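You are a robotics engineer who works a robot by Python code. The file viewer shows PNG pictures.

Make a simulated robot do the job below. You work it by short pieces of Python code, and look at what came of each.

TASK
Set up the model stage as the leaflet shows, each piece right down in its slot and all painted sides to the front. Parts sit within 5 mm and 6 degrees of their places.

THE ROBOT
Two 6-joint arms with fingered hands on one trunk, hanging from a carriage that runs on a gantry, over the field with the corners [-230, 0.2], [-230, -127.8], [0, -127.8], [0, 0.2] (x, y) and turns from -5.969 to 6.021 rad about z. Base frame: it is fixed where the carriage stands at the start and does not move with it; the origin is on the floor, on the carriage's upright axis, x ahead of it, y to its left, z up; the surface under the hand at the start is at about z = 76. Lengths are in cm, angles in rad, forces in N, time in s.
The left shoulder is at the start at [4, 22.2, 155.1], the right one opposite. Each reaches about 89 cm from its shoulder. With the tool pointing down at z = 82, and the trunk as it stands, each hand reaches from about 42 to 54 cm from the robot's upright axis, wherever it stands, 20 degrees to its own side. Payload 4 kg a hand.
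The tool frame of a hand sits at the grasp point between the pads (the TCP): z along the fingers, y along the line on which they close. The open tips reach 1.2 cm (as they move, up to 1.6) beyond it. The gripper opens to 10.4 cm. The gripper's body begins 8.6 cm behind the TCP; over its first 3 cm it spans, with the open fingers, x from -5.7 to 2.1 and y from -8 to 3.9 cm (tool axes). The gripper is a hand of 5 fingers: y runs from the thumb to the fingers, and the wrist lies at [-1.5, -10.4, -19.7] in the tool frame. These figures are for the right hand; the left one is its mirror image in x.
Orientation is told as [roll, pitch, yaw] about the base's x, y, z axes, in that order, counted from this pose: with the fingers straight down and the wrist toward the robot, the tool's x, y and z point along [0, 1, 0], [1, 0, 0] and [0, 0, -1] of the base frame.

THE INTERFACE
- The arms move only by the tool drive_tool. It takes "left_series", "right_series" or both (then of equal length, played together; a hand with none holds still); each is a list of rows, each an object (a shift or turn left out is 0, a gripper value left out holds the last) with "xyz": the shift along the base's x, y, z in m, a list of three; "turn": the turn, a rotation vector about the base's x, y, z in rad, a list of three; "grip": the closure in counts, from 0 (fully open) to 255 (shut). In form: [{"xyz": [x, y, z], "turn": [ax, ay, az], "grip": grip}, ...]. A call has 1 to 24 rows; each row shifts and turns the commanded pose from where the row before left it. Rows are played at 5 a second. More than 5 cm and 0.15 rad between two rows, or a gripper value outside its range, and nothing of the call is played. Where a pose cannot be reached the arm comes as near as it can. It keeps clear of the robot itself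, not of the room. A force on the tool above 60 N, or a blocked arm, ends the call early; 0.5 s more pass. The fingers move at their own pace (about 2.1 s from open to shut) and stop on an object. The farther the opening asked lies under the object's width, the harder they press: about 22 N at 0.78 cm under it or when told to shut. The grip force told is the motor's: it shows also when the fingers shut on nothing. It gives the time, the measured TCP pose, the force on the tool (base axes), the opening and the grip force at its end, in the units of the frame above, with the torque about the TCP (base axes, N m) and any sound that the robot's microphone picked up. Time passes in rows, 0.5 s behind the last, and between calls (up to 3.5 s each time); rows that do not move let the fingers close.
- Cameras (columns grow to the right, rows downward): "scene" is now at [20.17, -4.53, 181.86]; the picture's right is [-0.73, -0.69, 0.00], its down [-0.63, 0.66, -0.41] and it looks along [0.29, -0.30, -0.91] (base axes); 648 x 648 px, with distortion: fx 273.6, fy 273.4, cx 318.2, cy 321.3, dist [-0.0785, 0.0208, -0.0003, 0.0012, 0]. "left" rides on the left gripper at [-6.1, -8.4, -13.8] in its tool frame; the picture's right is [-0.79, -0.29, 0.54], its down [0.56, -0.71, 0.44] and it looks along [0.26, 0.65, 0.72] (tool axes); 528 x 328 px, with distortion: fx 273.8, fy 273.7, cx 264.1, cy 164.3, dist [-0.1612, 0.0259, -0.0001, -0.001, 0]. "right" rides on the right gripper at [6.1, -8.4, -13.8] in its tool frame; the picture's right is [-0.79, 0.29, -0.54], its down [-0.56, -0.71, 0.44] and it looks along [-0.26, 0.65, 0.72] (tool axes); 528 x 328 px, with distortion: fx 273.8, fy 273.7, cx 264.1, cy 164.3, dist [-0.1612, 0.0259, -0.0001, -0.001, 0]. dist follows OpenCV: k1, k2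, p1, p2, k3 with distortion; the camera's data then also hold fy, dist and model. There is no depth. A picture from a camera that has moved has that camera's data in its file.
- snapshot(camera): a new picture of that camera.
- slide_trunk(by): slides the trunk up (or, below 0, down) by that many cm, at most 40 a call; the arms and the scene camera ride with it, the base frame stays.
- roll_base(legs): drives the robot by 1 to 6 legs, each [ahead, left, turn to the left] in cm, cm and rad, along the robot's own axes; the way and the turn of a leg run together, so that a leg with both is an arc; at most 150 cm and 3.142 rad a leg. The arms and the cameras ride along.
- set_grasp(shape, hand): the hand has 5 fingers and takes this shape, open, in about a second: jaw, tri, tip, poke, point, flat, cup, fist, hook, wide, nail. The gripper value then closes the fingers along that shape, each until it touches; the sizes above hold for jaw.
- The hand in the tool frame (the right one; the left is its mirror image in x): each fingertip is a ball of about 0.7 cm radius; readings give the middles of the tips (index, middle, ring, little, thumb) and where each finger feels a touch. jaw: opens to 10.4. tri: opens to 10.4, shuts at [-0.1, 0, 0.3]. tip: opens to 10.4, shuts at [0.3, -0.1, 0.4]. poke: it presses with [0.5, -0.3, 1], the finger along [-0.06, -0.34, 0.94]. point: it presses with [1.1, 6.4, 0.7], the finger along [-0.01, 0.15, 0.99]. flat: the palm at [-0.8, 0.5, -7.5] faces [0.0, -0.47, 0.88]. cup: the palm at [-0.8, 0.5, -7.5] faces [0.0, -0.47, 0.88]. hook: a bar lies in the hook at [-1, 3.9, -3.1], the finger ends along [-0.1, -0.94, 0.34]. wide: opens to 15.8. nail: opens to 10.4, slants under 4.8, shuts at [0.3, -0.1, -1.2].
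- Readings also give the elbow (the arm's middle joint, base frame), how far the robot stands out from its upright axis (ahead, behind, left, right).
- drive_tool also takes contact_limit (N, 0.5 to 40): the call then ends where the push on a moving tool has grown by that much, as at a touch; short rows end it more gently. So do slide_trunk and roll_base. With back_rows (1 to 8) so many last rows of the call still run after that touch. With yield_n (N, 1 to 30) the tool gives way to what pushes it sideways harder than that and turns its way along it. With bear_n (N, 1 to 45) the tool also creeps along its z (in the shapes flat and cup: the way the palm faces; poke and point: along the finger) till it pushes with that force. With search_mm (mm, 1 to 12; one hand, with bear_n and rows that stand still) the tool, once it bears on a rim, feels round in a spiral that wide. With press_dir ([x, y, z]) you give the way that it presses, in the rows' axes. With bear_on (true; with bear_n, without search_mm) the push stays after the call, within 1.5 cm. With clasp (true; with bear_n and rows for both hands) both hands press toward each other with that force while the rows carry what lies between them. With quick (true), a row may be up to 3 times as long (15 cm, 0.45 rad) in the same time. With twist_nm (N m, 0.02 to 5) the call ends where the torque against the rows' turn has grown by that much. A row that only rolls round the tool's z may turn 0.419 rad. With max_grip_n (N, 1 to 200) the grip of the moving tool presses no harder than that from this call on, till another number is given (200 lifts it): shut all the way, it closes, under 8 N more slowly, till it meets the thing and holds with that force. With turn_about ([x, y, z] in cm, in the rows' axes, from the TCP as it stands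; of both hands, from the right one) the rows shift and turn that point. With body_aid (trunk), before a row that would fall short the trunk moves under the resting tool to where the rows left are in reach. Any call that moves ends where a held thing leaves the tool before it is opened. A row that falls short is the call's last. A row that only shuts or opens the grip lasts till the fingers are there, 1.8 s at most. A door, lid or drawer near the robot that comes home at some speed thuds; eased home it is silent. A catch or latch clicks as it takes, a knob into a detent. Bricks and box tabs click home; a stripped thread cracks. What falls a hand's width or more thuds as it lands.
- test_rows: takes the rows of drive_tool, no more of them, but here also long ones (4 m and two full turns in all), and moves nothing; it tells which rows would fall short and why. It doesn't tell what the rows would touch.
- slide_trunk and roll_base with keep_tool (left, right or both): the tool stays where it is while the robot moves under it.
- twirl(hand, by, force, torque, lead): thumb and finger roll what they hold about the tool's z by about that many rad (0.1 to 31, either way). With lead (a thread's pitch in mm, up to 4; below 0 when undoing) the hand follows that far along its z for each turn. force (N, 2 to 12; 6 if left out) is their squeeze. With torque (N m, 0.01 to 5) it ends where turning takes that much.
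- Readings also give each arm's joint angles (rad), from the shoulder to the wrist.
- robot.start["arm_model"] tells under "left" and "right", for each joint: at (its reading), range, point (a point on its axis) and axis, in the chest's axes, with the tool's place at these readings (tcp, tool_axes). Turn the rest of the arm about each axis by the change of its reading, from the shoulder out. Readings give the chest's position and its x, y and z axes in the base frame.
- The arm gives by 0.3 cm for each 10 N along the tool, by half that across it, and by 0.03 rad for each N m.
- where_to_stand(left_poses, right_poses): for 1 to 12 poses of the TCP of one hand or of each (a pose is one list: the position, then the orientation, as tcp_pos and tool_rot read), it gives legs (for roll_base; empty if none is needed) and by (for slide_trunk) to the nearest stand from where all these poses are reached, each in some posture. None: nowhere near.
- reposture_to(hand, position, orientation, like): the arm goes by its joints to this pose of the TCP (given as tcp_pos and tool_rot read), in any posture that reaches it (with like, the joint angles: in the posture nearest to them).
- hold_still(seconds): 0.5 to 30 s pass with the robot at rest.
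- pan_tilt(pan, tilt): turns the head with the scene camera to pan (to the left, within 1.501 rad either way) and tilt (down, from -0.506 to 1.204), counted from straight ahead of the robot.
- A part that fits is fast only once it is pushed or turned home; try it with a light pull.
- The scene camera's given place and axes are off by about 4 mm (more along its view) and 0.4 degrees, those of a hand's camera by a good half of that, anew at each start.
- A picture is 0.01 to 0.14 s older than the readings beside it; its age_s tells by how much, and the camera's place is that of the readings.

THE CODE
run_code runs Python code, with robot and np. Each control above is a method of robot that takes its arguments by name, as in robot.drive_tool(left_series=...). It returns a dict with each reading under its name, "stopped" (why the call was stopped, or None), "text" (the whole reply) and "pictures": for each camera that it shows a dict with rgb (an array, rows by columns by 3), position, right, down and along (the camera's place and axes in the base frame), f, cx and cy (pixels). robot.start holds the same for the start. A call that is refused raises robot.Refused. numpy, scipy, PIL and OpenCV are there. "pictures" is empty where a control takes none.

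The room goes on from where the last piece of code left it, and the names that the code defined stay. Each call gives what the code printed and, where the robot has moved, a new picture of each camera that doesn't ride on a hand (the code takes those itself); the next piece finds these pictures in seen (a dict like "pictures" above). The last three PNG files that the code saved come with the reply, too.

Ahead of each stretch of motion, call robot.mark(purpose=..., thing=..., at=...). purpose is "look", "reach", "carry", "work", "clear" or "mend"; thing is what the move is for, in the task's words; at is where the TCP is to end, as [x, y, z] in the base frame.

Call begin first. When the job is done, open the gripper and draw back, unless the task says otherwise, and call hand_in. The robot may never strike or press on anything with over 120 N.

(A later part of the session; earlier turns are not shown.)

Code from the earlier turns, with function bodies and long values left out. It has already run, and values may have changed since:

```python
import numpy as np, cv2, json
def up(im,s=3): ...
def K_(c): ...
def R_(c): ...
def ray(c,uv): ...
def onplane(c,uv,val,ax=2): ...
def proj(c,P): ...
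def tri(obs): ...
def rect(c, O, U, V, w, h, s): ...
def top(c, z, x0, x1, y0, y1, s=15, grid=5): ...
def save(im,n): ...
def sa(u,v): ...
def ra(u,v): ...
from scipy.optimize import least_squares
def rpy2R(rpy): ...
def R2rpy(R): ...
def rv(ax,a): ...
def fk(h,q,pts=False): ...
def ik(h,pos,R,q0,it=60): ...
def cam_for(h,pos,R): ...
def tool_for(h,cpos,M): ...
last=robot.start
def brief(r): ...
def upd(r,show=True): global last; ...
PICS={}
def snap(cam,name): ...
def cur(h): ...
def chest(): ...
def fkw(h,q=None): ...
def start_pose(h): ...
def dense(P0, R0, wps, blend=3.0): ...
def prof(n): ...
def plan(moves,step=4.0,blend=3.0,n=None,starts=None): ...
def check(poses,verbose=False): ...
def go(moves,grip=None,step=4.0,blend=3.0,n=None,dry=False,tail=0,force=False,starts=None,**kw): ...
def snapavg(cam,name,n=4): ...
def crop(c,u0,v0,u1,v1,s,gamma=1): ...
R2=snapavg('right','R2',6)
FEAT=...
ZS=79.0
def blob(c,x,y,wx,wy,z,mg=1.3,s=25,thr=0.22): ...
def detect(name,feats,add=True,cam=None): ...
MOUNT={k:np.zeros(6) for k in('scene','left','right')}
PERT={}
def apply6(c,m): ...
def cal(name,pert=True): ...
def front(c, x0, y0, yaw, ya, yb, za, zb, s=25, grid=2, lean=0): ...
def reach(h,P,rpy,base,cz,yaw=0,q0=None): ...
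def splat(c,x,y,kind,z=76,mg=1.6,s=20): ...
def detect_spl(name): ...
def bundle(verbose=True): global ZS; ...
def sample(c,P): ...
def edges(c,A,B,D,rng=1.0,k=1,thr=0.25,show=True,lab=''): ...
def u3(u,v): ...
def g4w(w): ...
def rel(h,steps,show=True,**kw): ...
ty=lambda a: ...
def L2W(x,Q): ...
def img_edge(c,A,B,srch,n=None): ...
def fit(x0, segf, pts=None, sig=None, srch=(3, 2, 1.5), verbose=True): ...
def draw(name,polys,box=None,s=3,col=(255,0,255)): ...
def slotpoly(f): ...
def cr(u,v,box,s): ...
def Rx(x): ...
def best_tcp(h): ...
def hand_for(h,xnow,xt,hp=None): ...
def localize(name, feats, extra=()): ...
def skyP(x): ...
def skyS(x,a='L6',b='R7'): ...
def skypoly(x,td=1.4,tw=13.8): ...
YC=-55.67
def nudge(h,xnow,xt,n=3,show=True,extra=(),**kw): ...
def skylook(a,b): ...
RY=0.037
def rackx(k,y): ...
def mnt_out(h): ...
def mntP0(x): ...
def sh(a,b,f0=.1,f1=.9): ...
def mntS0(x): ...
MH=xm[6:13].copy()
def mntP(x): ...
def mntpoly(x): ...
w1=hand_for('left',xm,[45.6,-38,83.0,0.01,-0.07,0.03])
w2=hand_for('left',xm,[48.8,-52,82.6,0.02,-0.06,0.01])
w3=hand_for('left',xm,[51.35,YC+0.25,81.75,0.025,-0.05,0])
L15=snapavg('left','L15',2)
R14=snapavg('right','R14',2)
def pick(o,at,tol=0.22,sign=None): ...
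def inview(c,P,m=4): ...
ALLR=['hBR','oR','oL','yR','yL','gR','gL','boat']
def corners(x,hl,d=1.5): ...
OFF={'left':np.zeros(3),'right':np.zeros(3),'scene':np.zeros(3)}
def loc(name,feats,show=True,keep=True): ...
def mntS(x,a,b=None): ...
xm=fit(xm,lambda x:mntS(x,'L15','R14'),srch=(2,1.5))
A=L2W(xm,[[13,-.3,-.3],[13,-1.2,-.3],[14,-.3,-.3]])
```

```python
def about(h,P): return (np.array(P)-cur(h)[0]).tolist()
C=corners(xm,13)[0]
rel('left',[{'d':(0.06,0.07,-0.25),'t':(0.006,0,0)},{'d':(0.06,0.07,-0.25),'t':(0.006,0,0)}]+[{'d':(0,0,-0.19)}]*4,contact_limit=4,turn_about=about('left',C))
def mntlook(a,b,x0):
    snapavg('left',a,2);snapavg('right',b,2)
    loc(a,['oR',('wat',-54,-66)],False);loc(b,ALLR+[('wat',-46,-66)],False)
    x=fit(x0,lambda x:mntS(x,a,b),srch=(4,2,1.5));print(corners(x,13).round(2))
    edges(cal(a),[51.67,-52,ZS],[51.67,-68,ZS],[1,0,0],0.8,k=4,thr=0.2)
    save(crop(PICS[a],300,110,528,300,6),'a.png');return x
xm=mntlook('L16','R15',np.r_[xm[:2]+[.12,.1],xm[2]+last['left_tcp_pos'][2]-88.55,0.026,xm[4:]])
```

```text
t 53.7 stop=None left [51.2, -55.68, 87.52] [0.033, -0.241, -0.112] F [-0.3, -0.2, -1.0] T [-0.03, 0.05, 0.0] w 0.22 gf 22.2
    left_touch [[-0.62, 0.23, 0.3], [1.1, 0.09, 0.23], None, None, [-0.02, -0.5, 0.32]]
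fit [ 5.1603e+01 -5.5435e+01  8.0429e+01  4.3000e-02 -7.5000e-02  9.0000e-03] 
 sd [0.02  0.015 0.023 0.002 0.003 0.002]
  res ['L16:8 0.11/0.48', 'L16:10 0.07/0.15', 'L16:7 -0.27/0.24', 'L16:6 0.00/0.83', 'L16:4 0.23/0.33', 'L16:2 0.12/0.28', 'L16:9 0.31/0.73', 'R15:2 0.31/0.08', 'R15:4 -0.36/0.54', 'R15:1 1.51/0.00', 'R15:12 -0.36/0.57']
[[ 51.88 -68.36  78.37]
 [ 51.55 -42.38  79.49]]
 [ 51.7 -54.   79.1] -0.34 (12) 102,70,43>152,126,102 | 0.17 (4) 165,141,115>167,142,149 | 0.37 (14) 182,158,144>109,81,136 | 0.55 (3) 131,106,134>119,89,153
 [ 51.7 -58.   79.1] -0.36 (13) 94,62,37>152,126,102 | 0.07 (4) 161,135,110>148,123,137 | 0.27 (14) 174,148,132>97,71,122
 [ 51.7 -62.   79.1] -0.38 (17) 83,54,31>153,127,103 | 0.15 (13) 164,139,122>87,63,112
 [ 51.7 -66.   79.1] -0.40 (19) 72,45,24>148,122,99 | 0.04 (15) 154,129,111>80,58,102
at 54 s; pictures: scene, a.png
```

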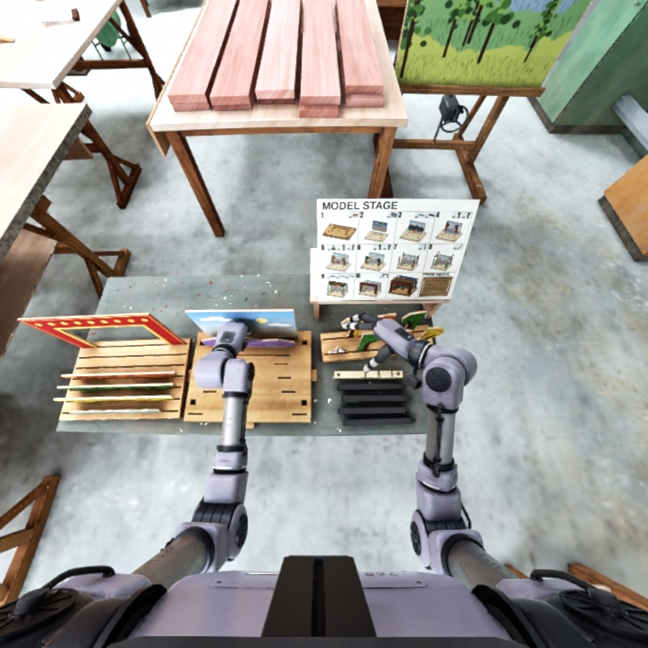

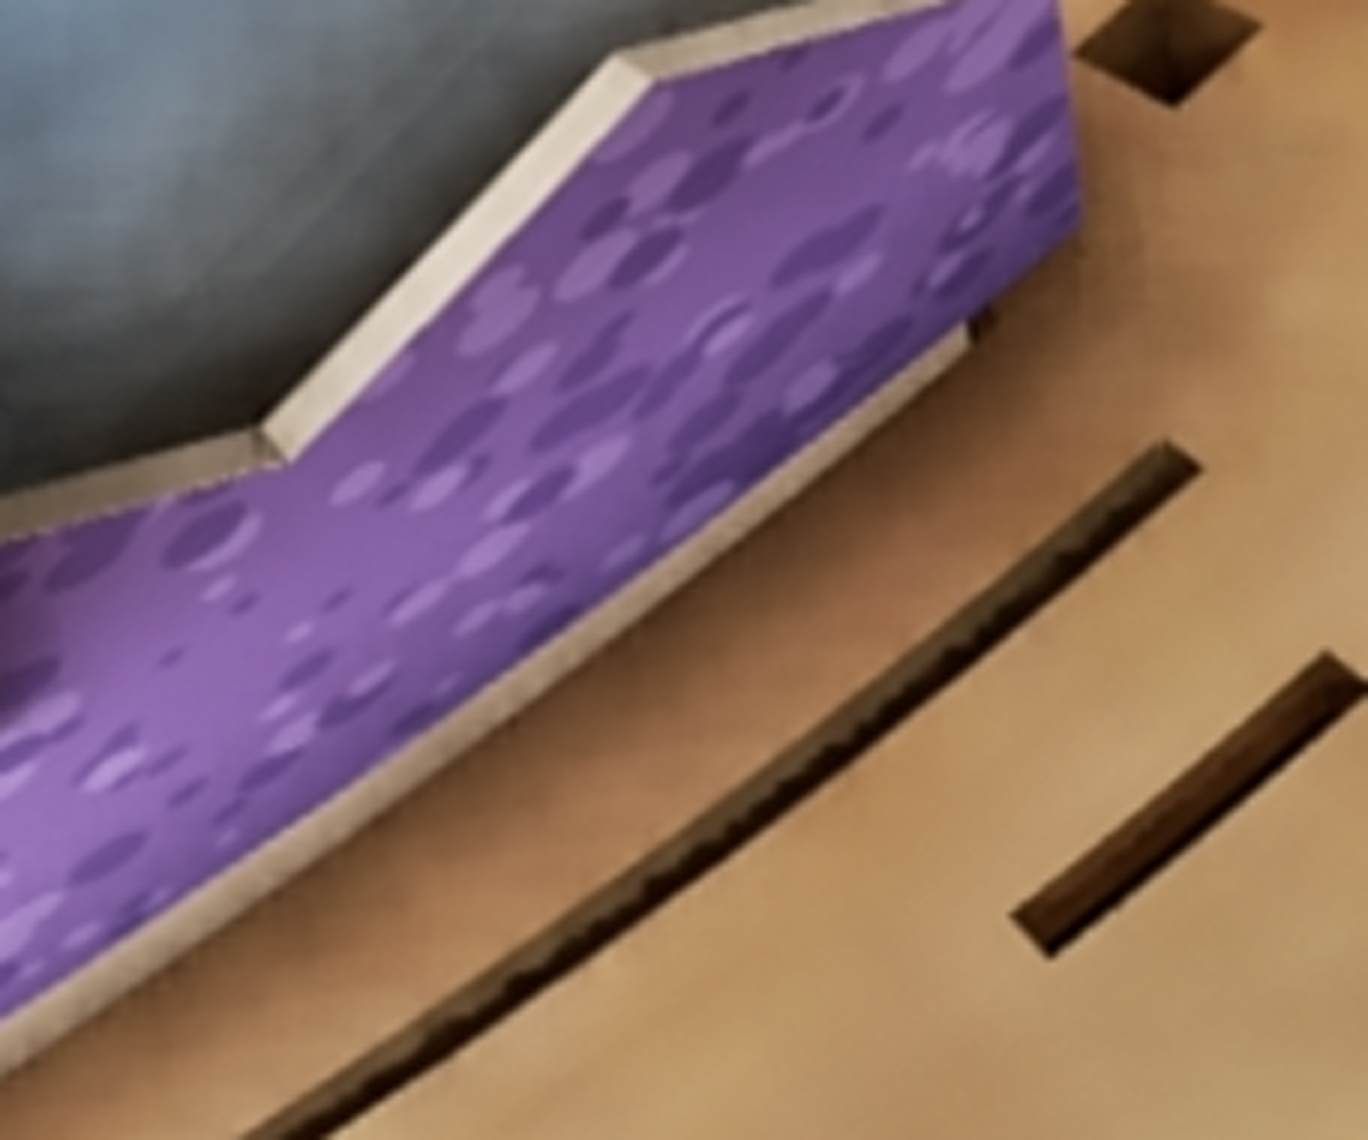

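```python
loc('L16',['oR',('wat',-54,-66)],keep=False);loc('R15',ALLR+[('wat',-46,-66)],keep=False)
print(OFF)
c=cal('L16')
edges(c,[51.5,-68.5,ZS],[51.7,-68.5,ZS],[0,-1,0],1.0,lab='end')
edges(c,[48.2,-68.69,ZS],[48.45,-68.69,ZS],[0,-1,0],0.6,lab='wat end')
edges(c,[48.33,-54,ZS],[48.33,-68,ZS],[1,0,0],0.7,k=4,lab='wat')
save(top(c,ZS,46,54,-72,-48,60,grid=1),'a.png');save(crop(PICS['R15'],100,150,220,265,9),'b.png')
```

```text
L16 off [ 0.01  0.   -0.01] oRx -0.06>-0.01 watx -0.03>0.01 watx -0.04>0.00 watx -0.05>-0.01
R15 off [ 0.05 -0.09 -0.05] hBRx 0.05>0.03 hBRy 0.01>-0.01 oRx 0.00>-0.02 oRy 0.05>0.03 oLx 0.00>-0.02 oLy 0.02>-0.01 yRx 0.01>-0.01 yRy 0.03>0.01 yLx 0.02>-0.00 yLy 0.00>-0.02 gRx -0.02>-0.03 gRy 0.07>0.05 gLx 0.02>0.00 gLy -0.01>-0.03 boatx 0.01>-0.00 boaty 0.03>0.00 watx 0.04>0.02 watx 0.03>0.01 watx 0.02>-0.00 watx 0.03>0.01 watx 0.03>0.01 watx 0.02>0.00
{'left': array([-3.43269940e-02,  3.23133251e-19,  0.00000000e+00]), 'right': array([ 0.02356283, -0.07198126,  0.        ]), 'scene': array([0., 0., 0.])}
end [ 51.6 -68.5  79.1] -0.09 (15) 115,93,99>56,35,54
wat end [ 48.3 -68.7  79.1] 0.04 (28) 56,35,15>169,127,85
wat [ 48.3 -55.8  79.1] -0.30 (41) 194,162,122>29,11,0 | 0.02 (13) 29,11,0>100,74,48 | 0.34 (21) 100,74,48>181,143,105
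wat [ 48.3 -59.2  79.1] -0.31 (37) 187,151,109>28,11,1 | -0.00 (12) 27,10,0>94,69,44 | 0.33 (18) 94,69,44>172,129,90
wat [ 48.3 -62.8  79.1] -0.32 (36) 178,136,93>25,9,0 | -0.01 (13) 25,9,0>90,66,41 | 0.32 (18) 90,66,41>166,122,85
wat [ 48.3 -66.2  79.1] -0.32 (36) 176,136,93>26,10,1 | 0.31 (18) 79,57,35>154,110,74
at 54 s; pictures: a.png, b.png
```

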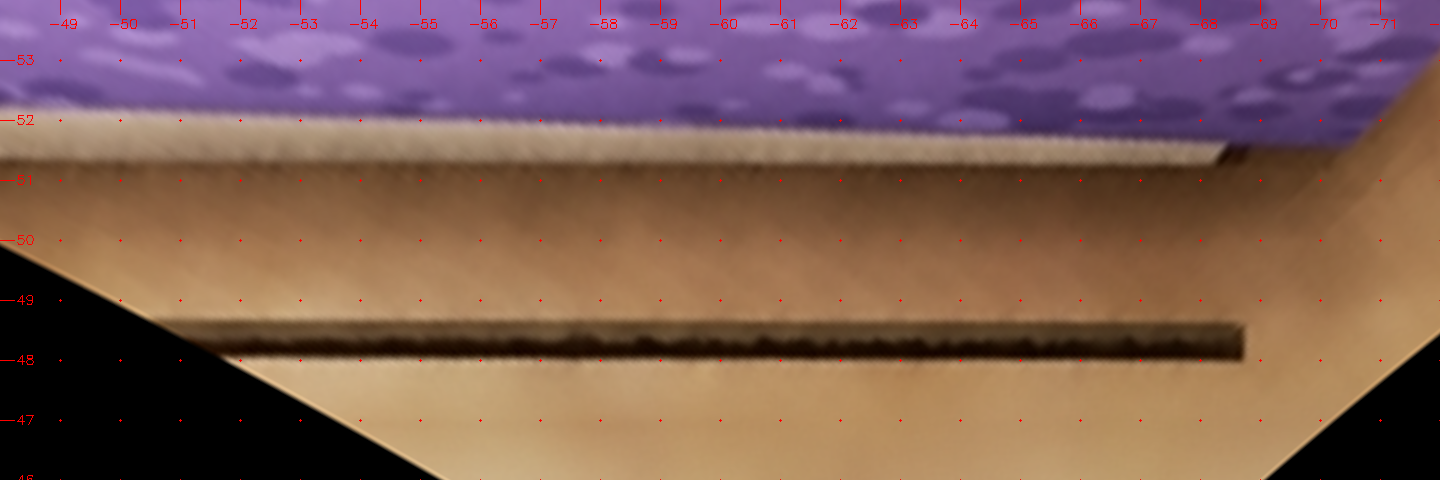

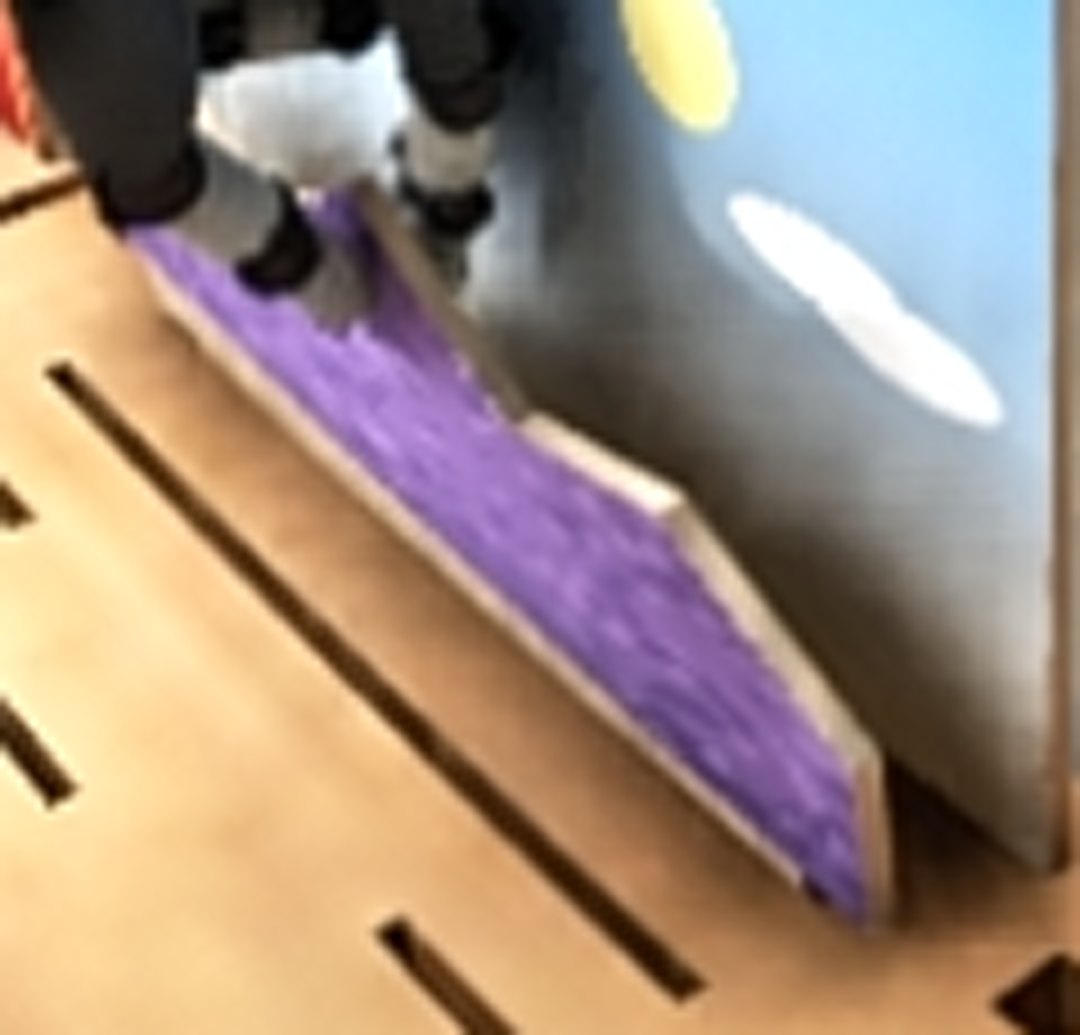

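```python
robot.mark(purpose='work',thing='mountain flat',at=[51.45,-55.9,86.1])
Cc=[51.7,-55.4,78.95]
rel('left',[{'d':(0,-0.25,0)},{'d':(0,-0.22,0),'t':(-0.006,0,0)},{'d':(0.03,0,-0.1),'t':(-0.012,0,0)},{'d':(0.05,0,-0.15),'t':(-0.012,0,0)},{'d':(0.06,0,-0.2),'t':(-0.006,0,0)},{'d':(0.06,0,-0.25)},{'d':(0.05,0,-0.25)},{'d':(0,0,-0.25)},{'d':(0,0,-0.2)},{},{}],contact_limit=9,turn_about=about('left',Cc))
xm=mntlook('L17','R16',[51.67,YC,80.5+last['left_tcp_pos'][2]-87.52,0,-0.04,0])
```

```text
t 55.8 stop=stopped in row 8 (left hand): the force on the tool changed by as much as was asked; the commanded pose now lies on the row's line, as far along as the tool got left [51.58, -55.97, 87.31] [-0.003, -0.247, -0.105] F [-0.8, -4.3, 1.3] T [0.01, 0.07, -0.02] w 0.24 gf 22.5
    left_touch [[-0.63, 0.3, 0.22], [0.94, 0.19, 0.14], None, None, [-0.08, -0.36, 0.34]]
    stopped in row 8 (left hand) the force on the tool changed by as much as was asked; the commanded pose now lies on the row's line, as far along as the tool got
fit [ 5.1366e+01 -5.5872e+01  8.0703e+01  3.7000e-02 -6.5000e-02  2.9000e-02] 
 sd [0.019 0.019 0.021 0.002 0.003 0.002]
  res ['L17:8 0.20/0.77', 'L17:10 -0.08/0.36', 'L17:6 0.26/0.79', 'L17:4 -0.09/0.49', 'L17:4 -0.30/0.57', 'L17:2 0.14/0.11', 'L17:12 0.02/0.63', 'R16:2 0.13/0.02', 'R16:4 -0.42/0.29', 'R16:1 -0.71/0.00', 'R16:12 0.17/0.82']
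[[ 51.87 -68.8   78.72]
 [ 51.05 -42.83  79.69]]
 [ 51.7 -54.   79.1] -0.35 (14) 109,75,47>164,138,112 | 0.15 (4) 178,152,126>167,142,154 | 0.36 (14) 192,167,152>113,85,143 | 0.53 (3) 139,113,142>123,93,159
 [ 51.7 -58.   79.1] -0.35 (15) 100,68,41>162,135,111 | 0.05 (4) 170,143,117>155,129,144 | 0.24 (15) 183,156,140>101,75,129
 [ 51.7 -62.   79.1] -0.36 (18) 91,60,36>159,133,107 | -0.05 (4) 158,132,106>148,123,132 | 0.13 (15) 173,147,129>90,66,118 | 0.46 (4) 90,66,118>114,86,148
 [ 51.7 -66.   79.1] -0.36 (18) 82,53,29>156,129,108 | -0.16 (4) 132,106,83>132,107,119 | 0.02 (15) 161,135,117>86,64,111
at 56 s; pictures: scene, a.png
```

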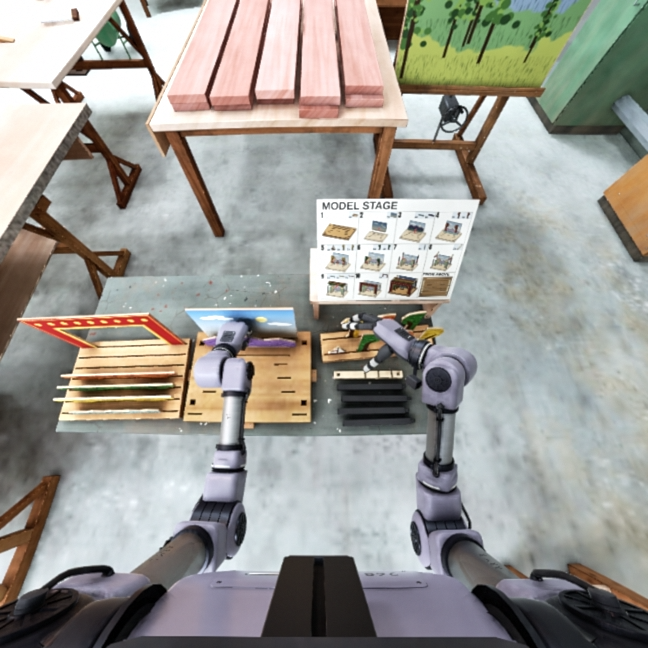

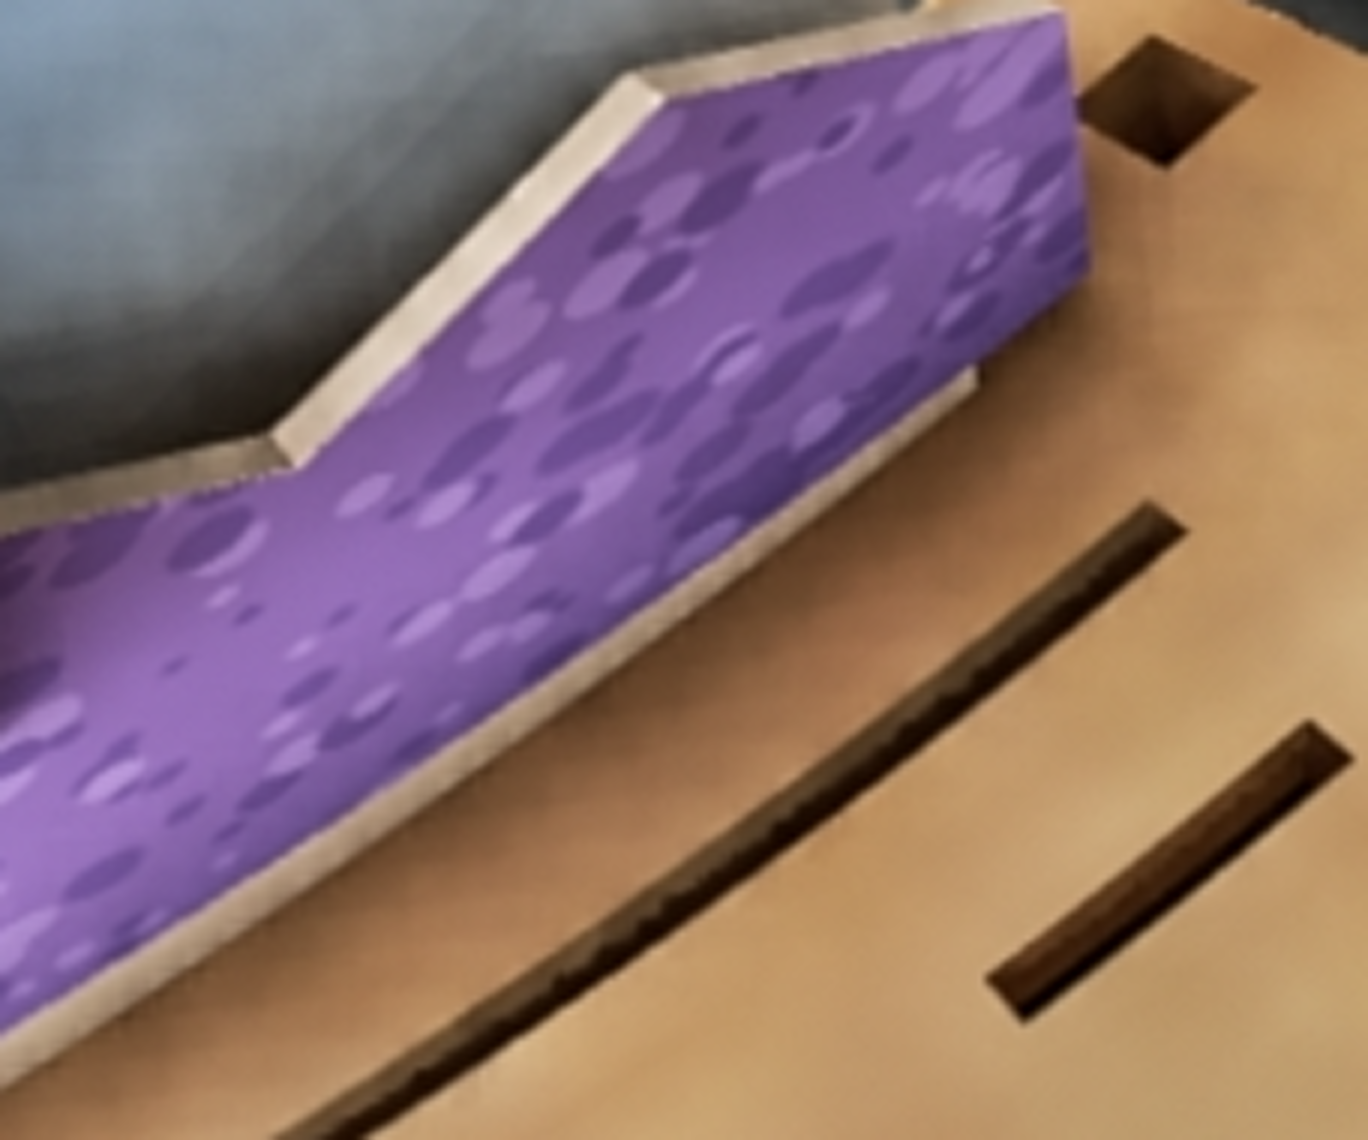

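```python
def mntP(x):
    o=mnt_out(MH);Q=lambda i:L2W(x,[o[i,0],o[i,1],-.3]);b=(300,110)
    return [('L17',Q(4),cr(298,468,b,6)),('L17',Q(5),cr(664,100,b,6)),('L17',Q(6),cr(1063,12,b,6)),('L17',L2W(x,[15,0,-.3]),cr(1091,270,b,6))]
loc('L17',['oR',('wat',-54,-66)],keep=False);loc('R16',ALLR+[('wat',-46,-66)],keep=False)
xm=fit([51.65,YC,80.4,0.04,-0.03,0],lambda x:mntS(x,'L17','R16'),mntP,sig=[.1,.3,.3,.03,.03,.003],srch=(2,1.5,1.5))
print(corners(xm,13).round(2))
save(draw('L17',[mntpoly(xm),slotpoly('mnt')],(140,90,528,328),4),'a.png')
save(np.hstack([draw('R16',[mntpoly(xm),slotpoly('mnt')],(100,150,220,265),6),crop(PICS['R16'],105,165,145,205,17)[:690] if False else cv2.resize(crop(PICS['R16'],105,165,145,205,17),(690,690))]),'b.png')
save(top(cal('L17'),ZS,46,54,-72,-48,60,grid=1),'c.png')
```

```text
L17 off [-0.06  0.   -0.02] oRx -0.00>-0.02 watx 0.03>0.01 watx 0.02>0.00 watx 0.02>0.00
R16 off [ 0.06 -0.1  -0.06] hBRx 0.07>0.02 hBRy 0.03>0.00 oRx 0.02>-0.02 oRy 0.03>0.00 oLx 0.02>-0.02 oLy -0.00>-0.05 yRx 0.02>-0.01 yRy 0.06>0.03 yLx 0.03>0.00 yLy 0.05>0.00 gRx -0.01>-0.03 gRy 0.06>0.04 gLx 0.02>-0.01 gLy 0.03>-0.02 boatx 0.03>-0.00 boaty 0.04>-0.01 watx 0.06>0.02 watx 0.05>0.01 watx 0.04>-0.00 watx 0.05>0.01 watx 0.05>0.01 watx 0.04>0.00
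pts [ 5.1604e+01 -5.5625e+01  8.0364e+01  5.2000e-02 -8.0000e-03 -0.0000e+00] [[-0.0, -0.2], [0.1, 0.2], [0.1, 0.6], [-0.3, -0.9]]
fit [ 5.1458e+01 -5.5626e+01  8.0400e+01  5.0000e-02  2.0000e-03  4.0000e-03] 
 sd [0.014 0.014 0.019 0.002 0.002 0.002]
  res ['L17:7 0.12/0.67', 'L17:9 -0.05/0.06', 'L17:7 0.19/0.15', 'L17:6 0.18/0.63', 'L17:4 -0.27/0.24', 'L17:2 -0.11/0.20', 'L17:12 -0.22/0.33', 'R16:2 -0.02/0.07', 'R16:4 -0.05/0.11', 'R16:1 0.73/0.00', 'R16:12 0.19/0.11']
[[ 51.51 -68.53  78.26]
 [ 51.4  -42.57  79.55]]
at 56 s; pictures: a.png, b.png, c.png
```

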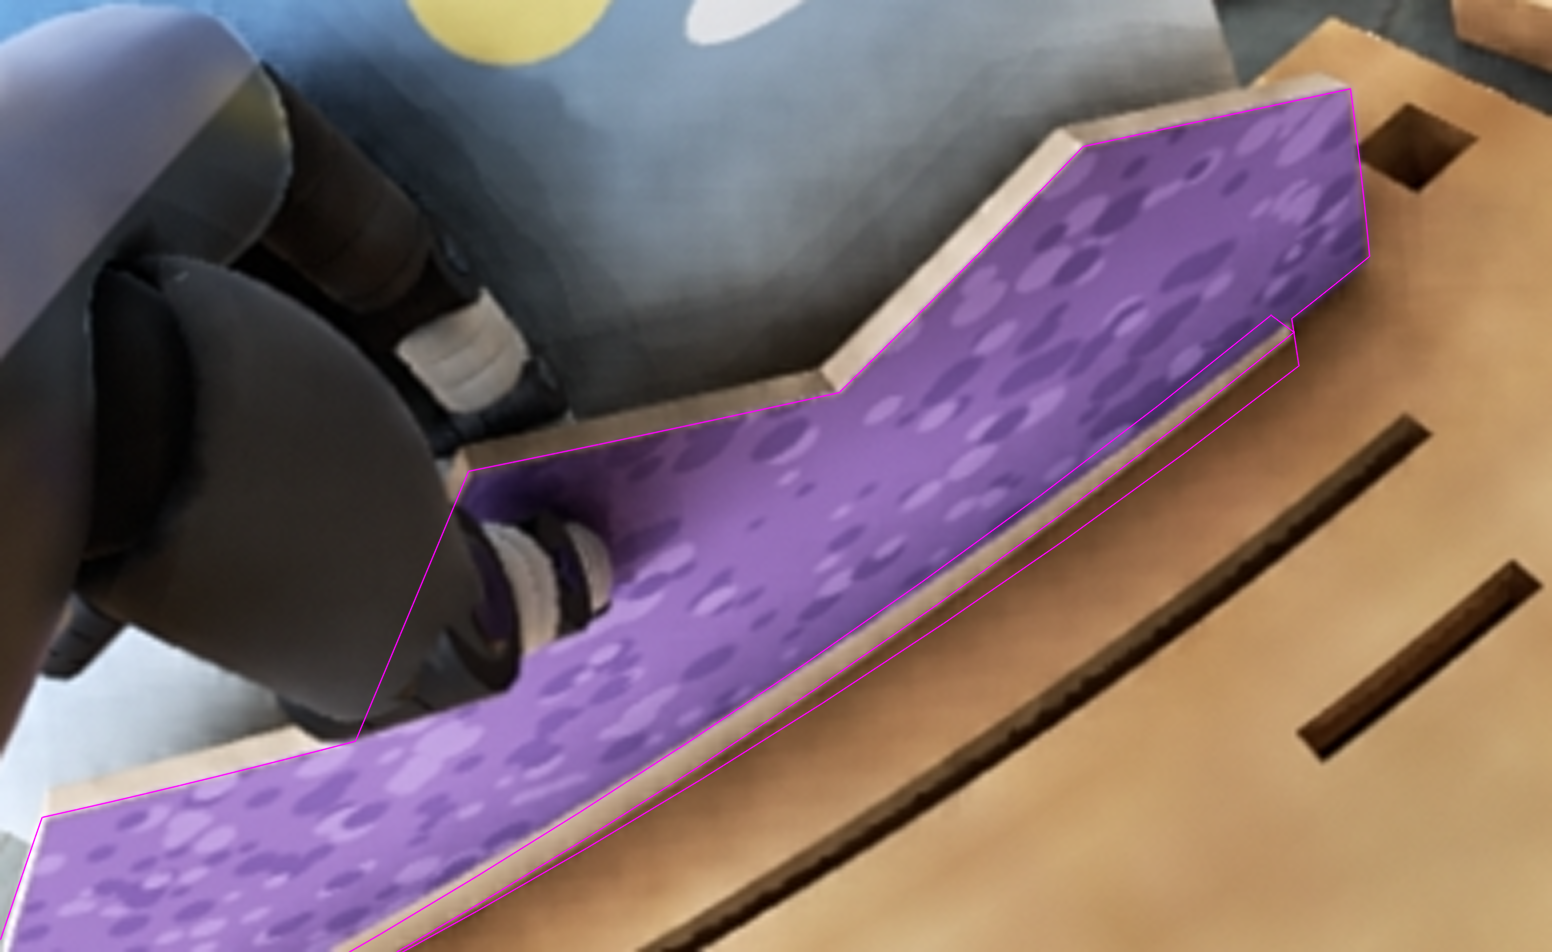

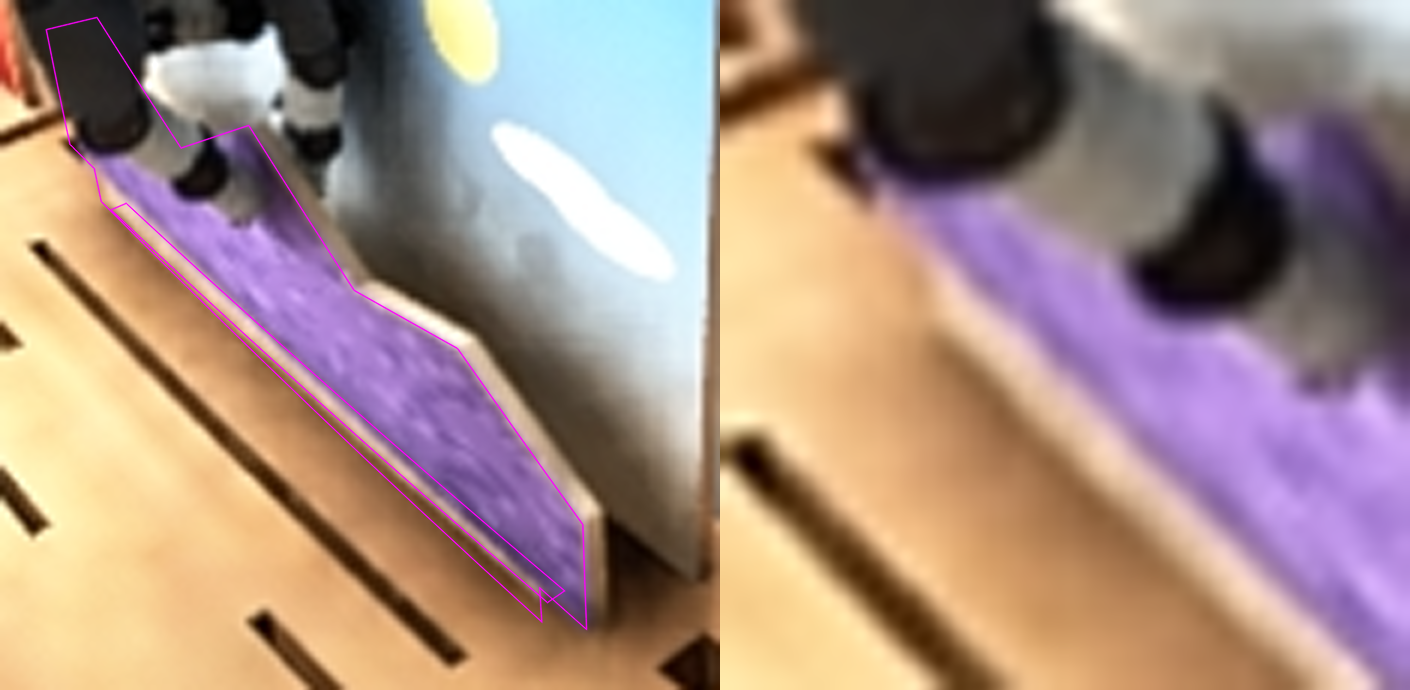

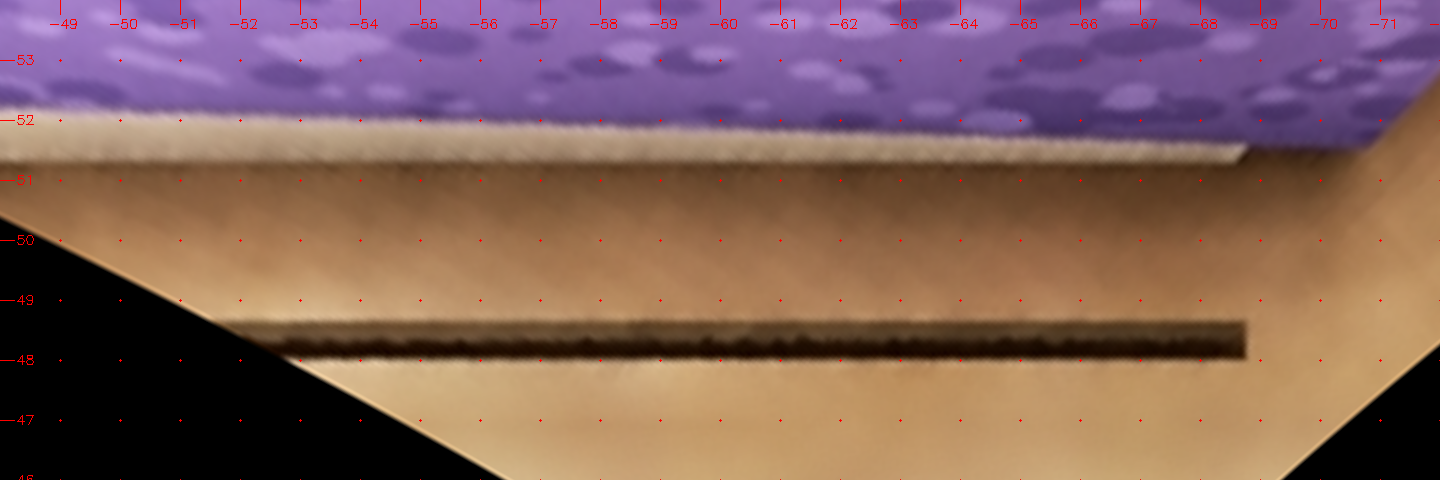

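```python
rel('left',[{'d':(-0.2,-0.12,0),'t':(0,0.03,-0.006)},{'d':(0,0,-0.15),'t':(-0.008,0,0)},{'d':(0,0,-0.2),'t':(-0.008,0,0)},{'d':(0,0.03,-0.2)},{'d':(0.03,0.06,-0.2)},{'d':(0.03,0.06,-0.2)},{'d':(0.03,0.06,-0.2)},{'d':(0,0.04,-0.2)},{},{}],contact_limit=14)
snapavg('left','L18',2);snapavg('right','R17',2)
loc('L18',['oR',('wat',-54,-66)],keep=False);loc('R17',ALLR+[('wat',-46,-66)],show=False,keep=False)
save(top(cal('L18'),ZS,46,54,-72,-48,60,grid=1),'a.png');save(crop(PICS['R17'],100,150,220,265,8),'b.png')
```

```text
t 57.8 stop=stopped in row 8 (left hand): the force on the tool changed by as much as was asked; the commanded pose now lies on the row's line, as far along as the tool got left [51.51, -56.0, 87.09] [-0.019, -0.225, -0.104] F [-0.7, -2.3, 0.5] T [0.04, 0.0, -0.04] w 0.25 gf 22.4
    left_touch [[-0.73, 0.24, 0.32], [0.95, 0.17, 0.35], None, None, [-0.05, -0.44, 0.32]]
    stopped in row 8 (left hand) the force on the tool changed by as much as was asked; the commanded pose now lies on the row's line, as far along as the tool got
L18 off [-0.01  0.01 -0.01] oRx -0.04>-0.01 oRy -0.02>-0.00 watx -0.02>0.01 watx -0.03>0.00 watx -0.04>-0.01
at 58 s; pictures: scene, a.png, b.png
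```

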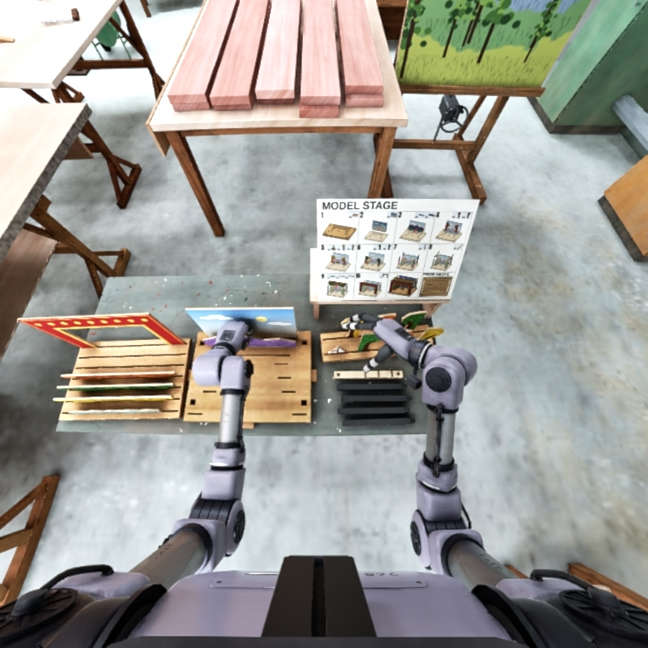

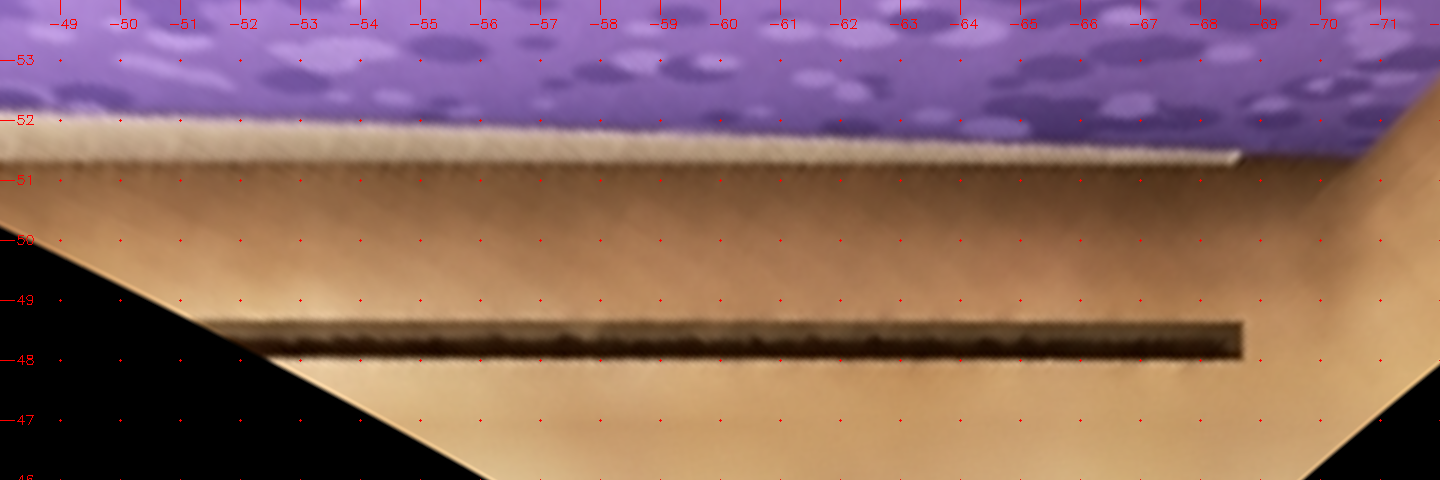

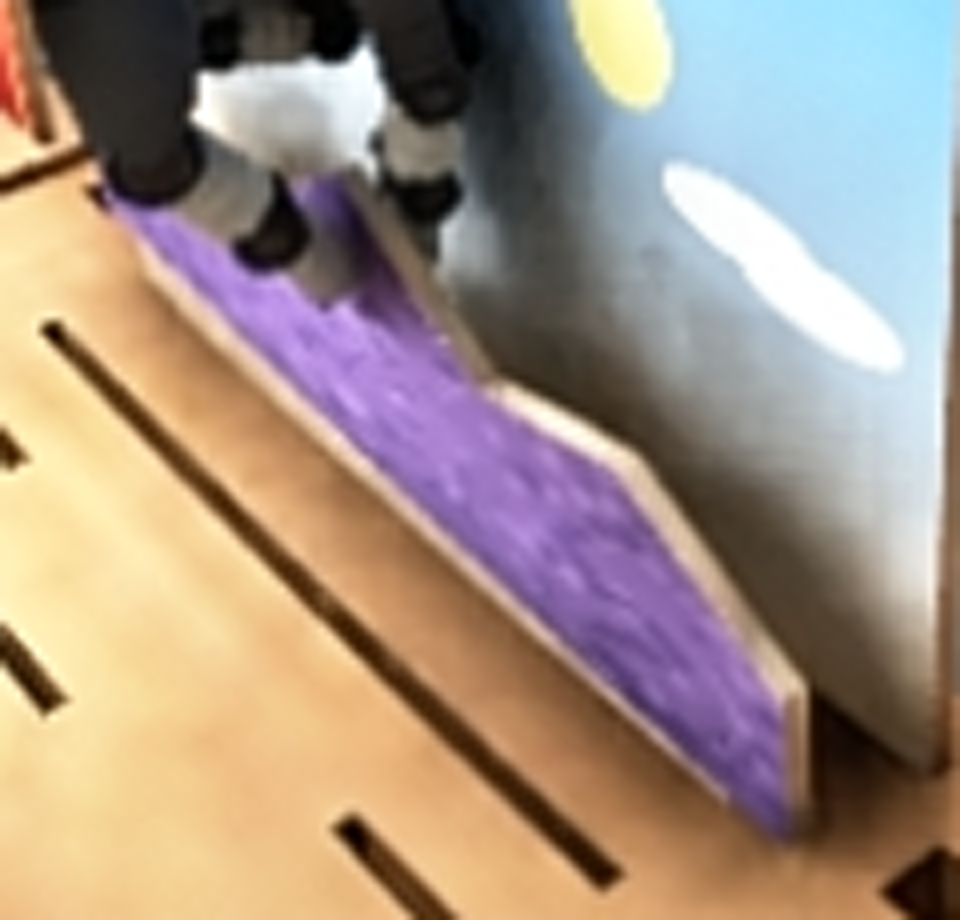

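```python
rel('left',[{'d':(0,-0.08,0.15)},{'d':(0,-0.2,0.03)},{'d':(0,0,-0.15)},{'d':(0,0.02,-0.2)},{'d':(0,0.06,-0.2)},{'d':(0,0.1,-0.2)},{'d':(0,0.1,-0.2)},{'d':(0,0.1,-0.2)},{'d':(0,0.05,-0.15)},{},{}],contact_limit=14)
snapavg('left','L19',2);snapavg('right','R18',2)
loc('L19',['oR',('wat',-54,-66)],keep=False);loc('R18',ALLR+[('wat',-46,-66)],show=False,keep=False)
save(top(cal('L19'),ZS,46,54,-72,-48,60,grid=1),'a.png');save(crop(PICS['R18'],100,150,220,265,8),'b.png')
```

```text
t 60.4 stop=None left [51.5, -55.78, 86.19] [-0.021, -0.223, -0.106] F [-1.5, -0.4, 6.5] T [0.01, -0.01, -0.02] w 0.25 gf 22.3
    left_mean force [-1.77, 0.05, 5.83]
    left_touch [[-0.66, 0.26, 0.34], [1.0, 0.16, 0.26], None, None, [0.02, -0.48, 0.31]]
    right_mean force [-0.01, -0.29, -0.19]
L19 off [-0.04  0.   -0.  ] oRx -0.02>-0.00 watx 0.00>0.01 watx -0.01>0.00 watx -0.02>-0.01
at 60 s; pictures: scene, a.png, b.png
```

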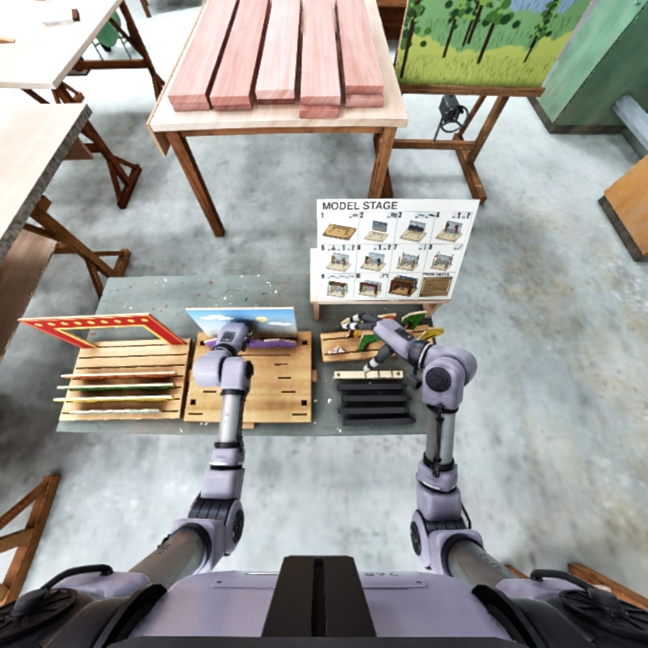

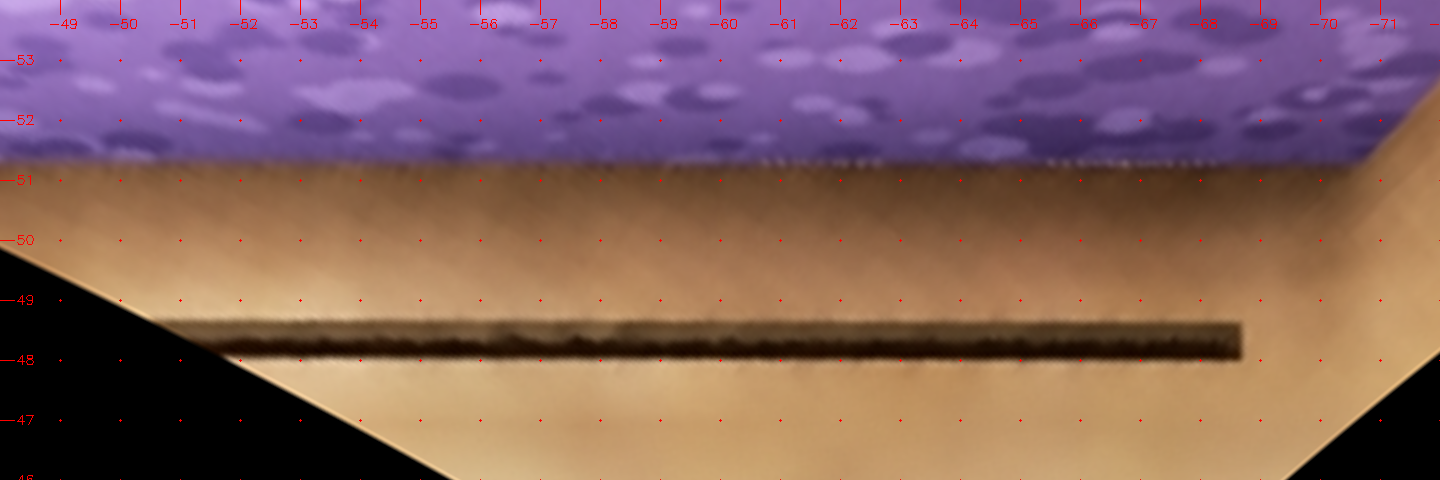

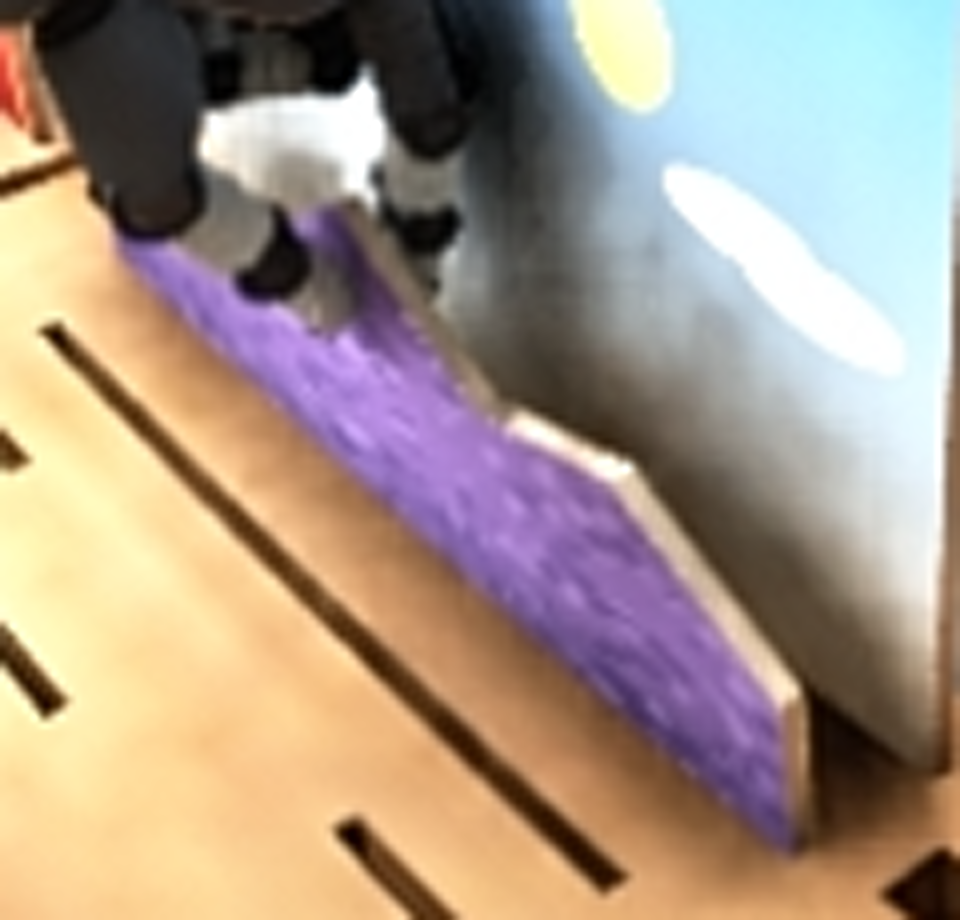

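```python
def side(c,y,x0,x1,z0,z1,s=40):
    im=rect(c,[x0,y,z1],[1,0,0],[0,0,-1],x1-x0,z1-z0,s).copy()
    for x in np.arange(np.ceil(x0),x1):
        cv2.putText(im,'%g'%x,(int((x-x0)*s)-8,14),0,0.4,(255,0,255),1)
        for z in np.arange(np.ceil(z0),z1): cv2.circle(im,(int((x-x0)*s),int((z1-z)*s)),1,(255,0,255),-1)
    for z in np.arange(np.ceil(z0),z1): cv2.putText(im,'%g'%z,(2,int((z1-z)*s)+4),0,0.4,(255,0,255),1)
    return im
save(np.hstack([side(cal('R18'),-57.0,43,58,83,100,45),side(cal('R7'),-57.0,47,62,97,114,45)]),'a.png')
ims=[front(cal(n),rackx(6,-12.2)-.3,-12.2,RY,5,-31,76,86,22,grid=1) for n in ('R0','R4')]
save(np.vstack([np.hstack(ims)]),'b.png')
save(crop(R2,50,50,140,130,12),'c.png')
```

```text
at 60 s; pictures: a.png, b.png, c.png
```

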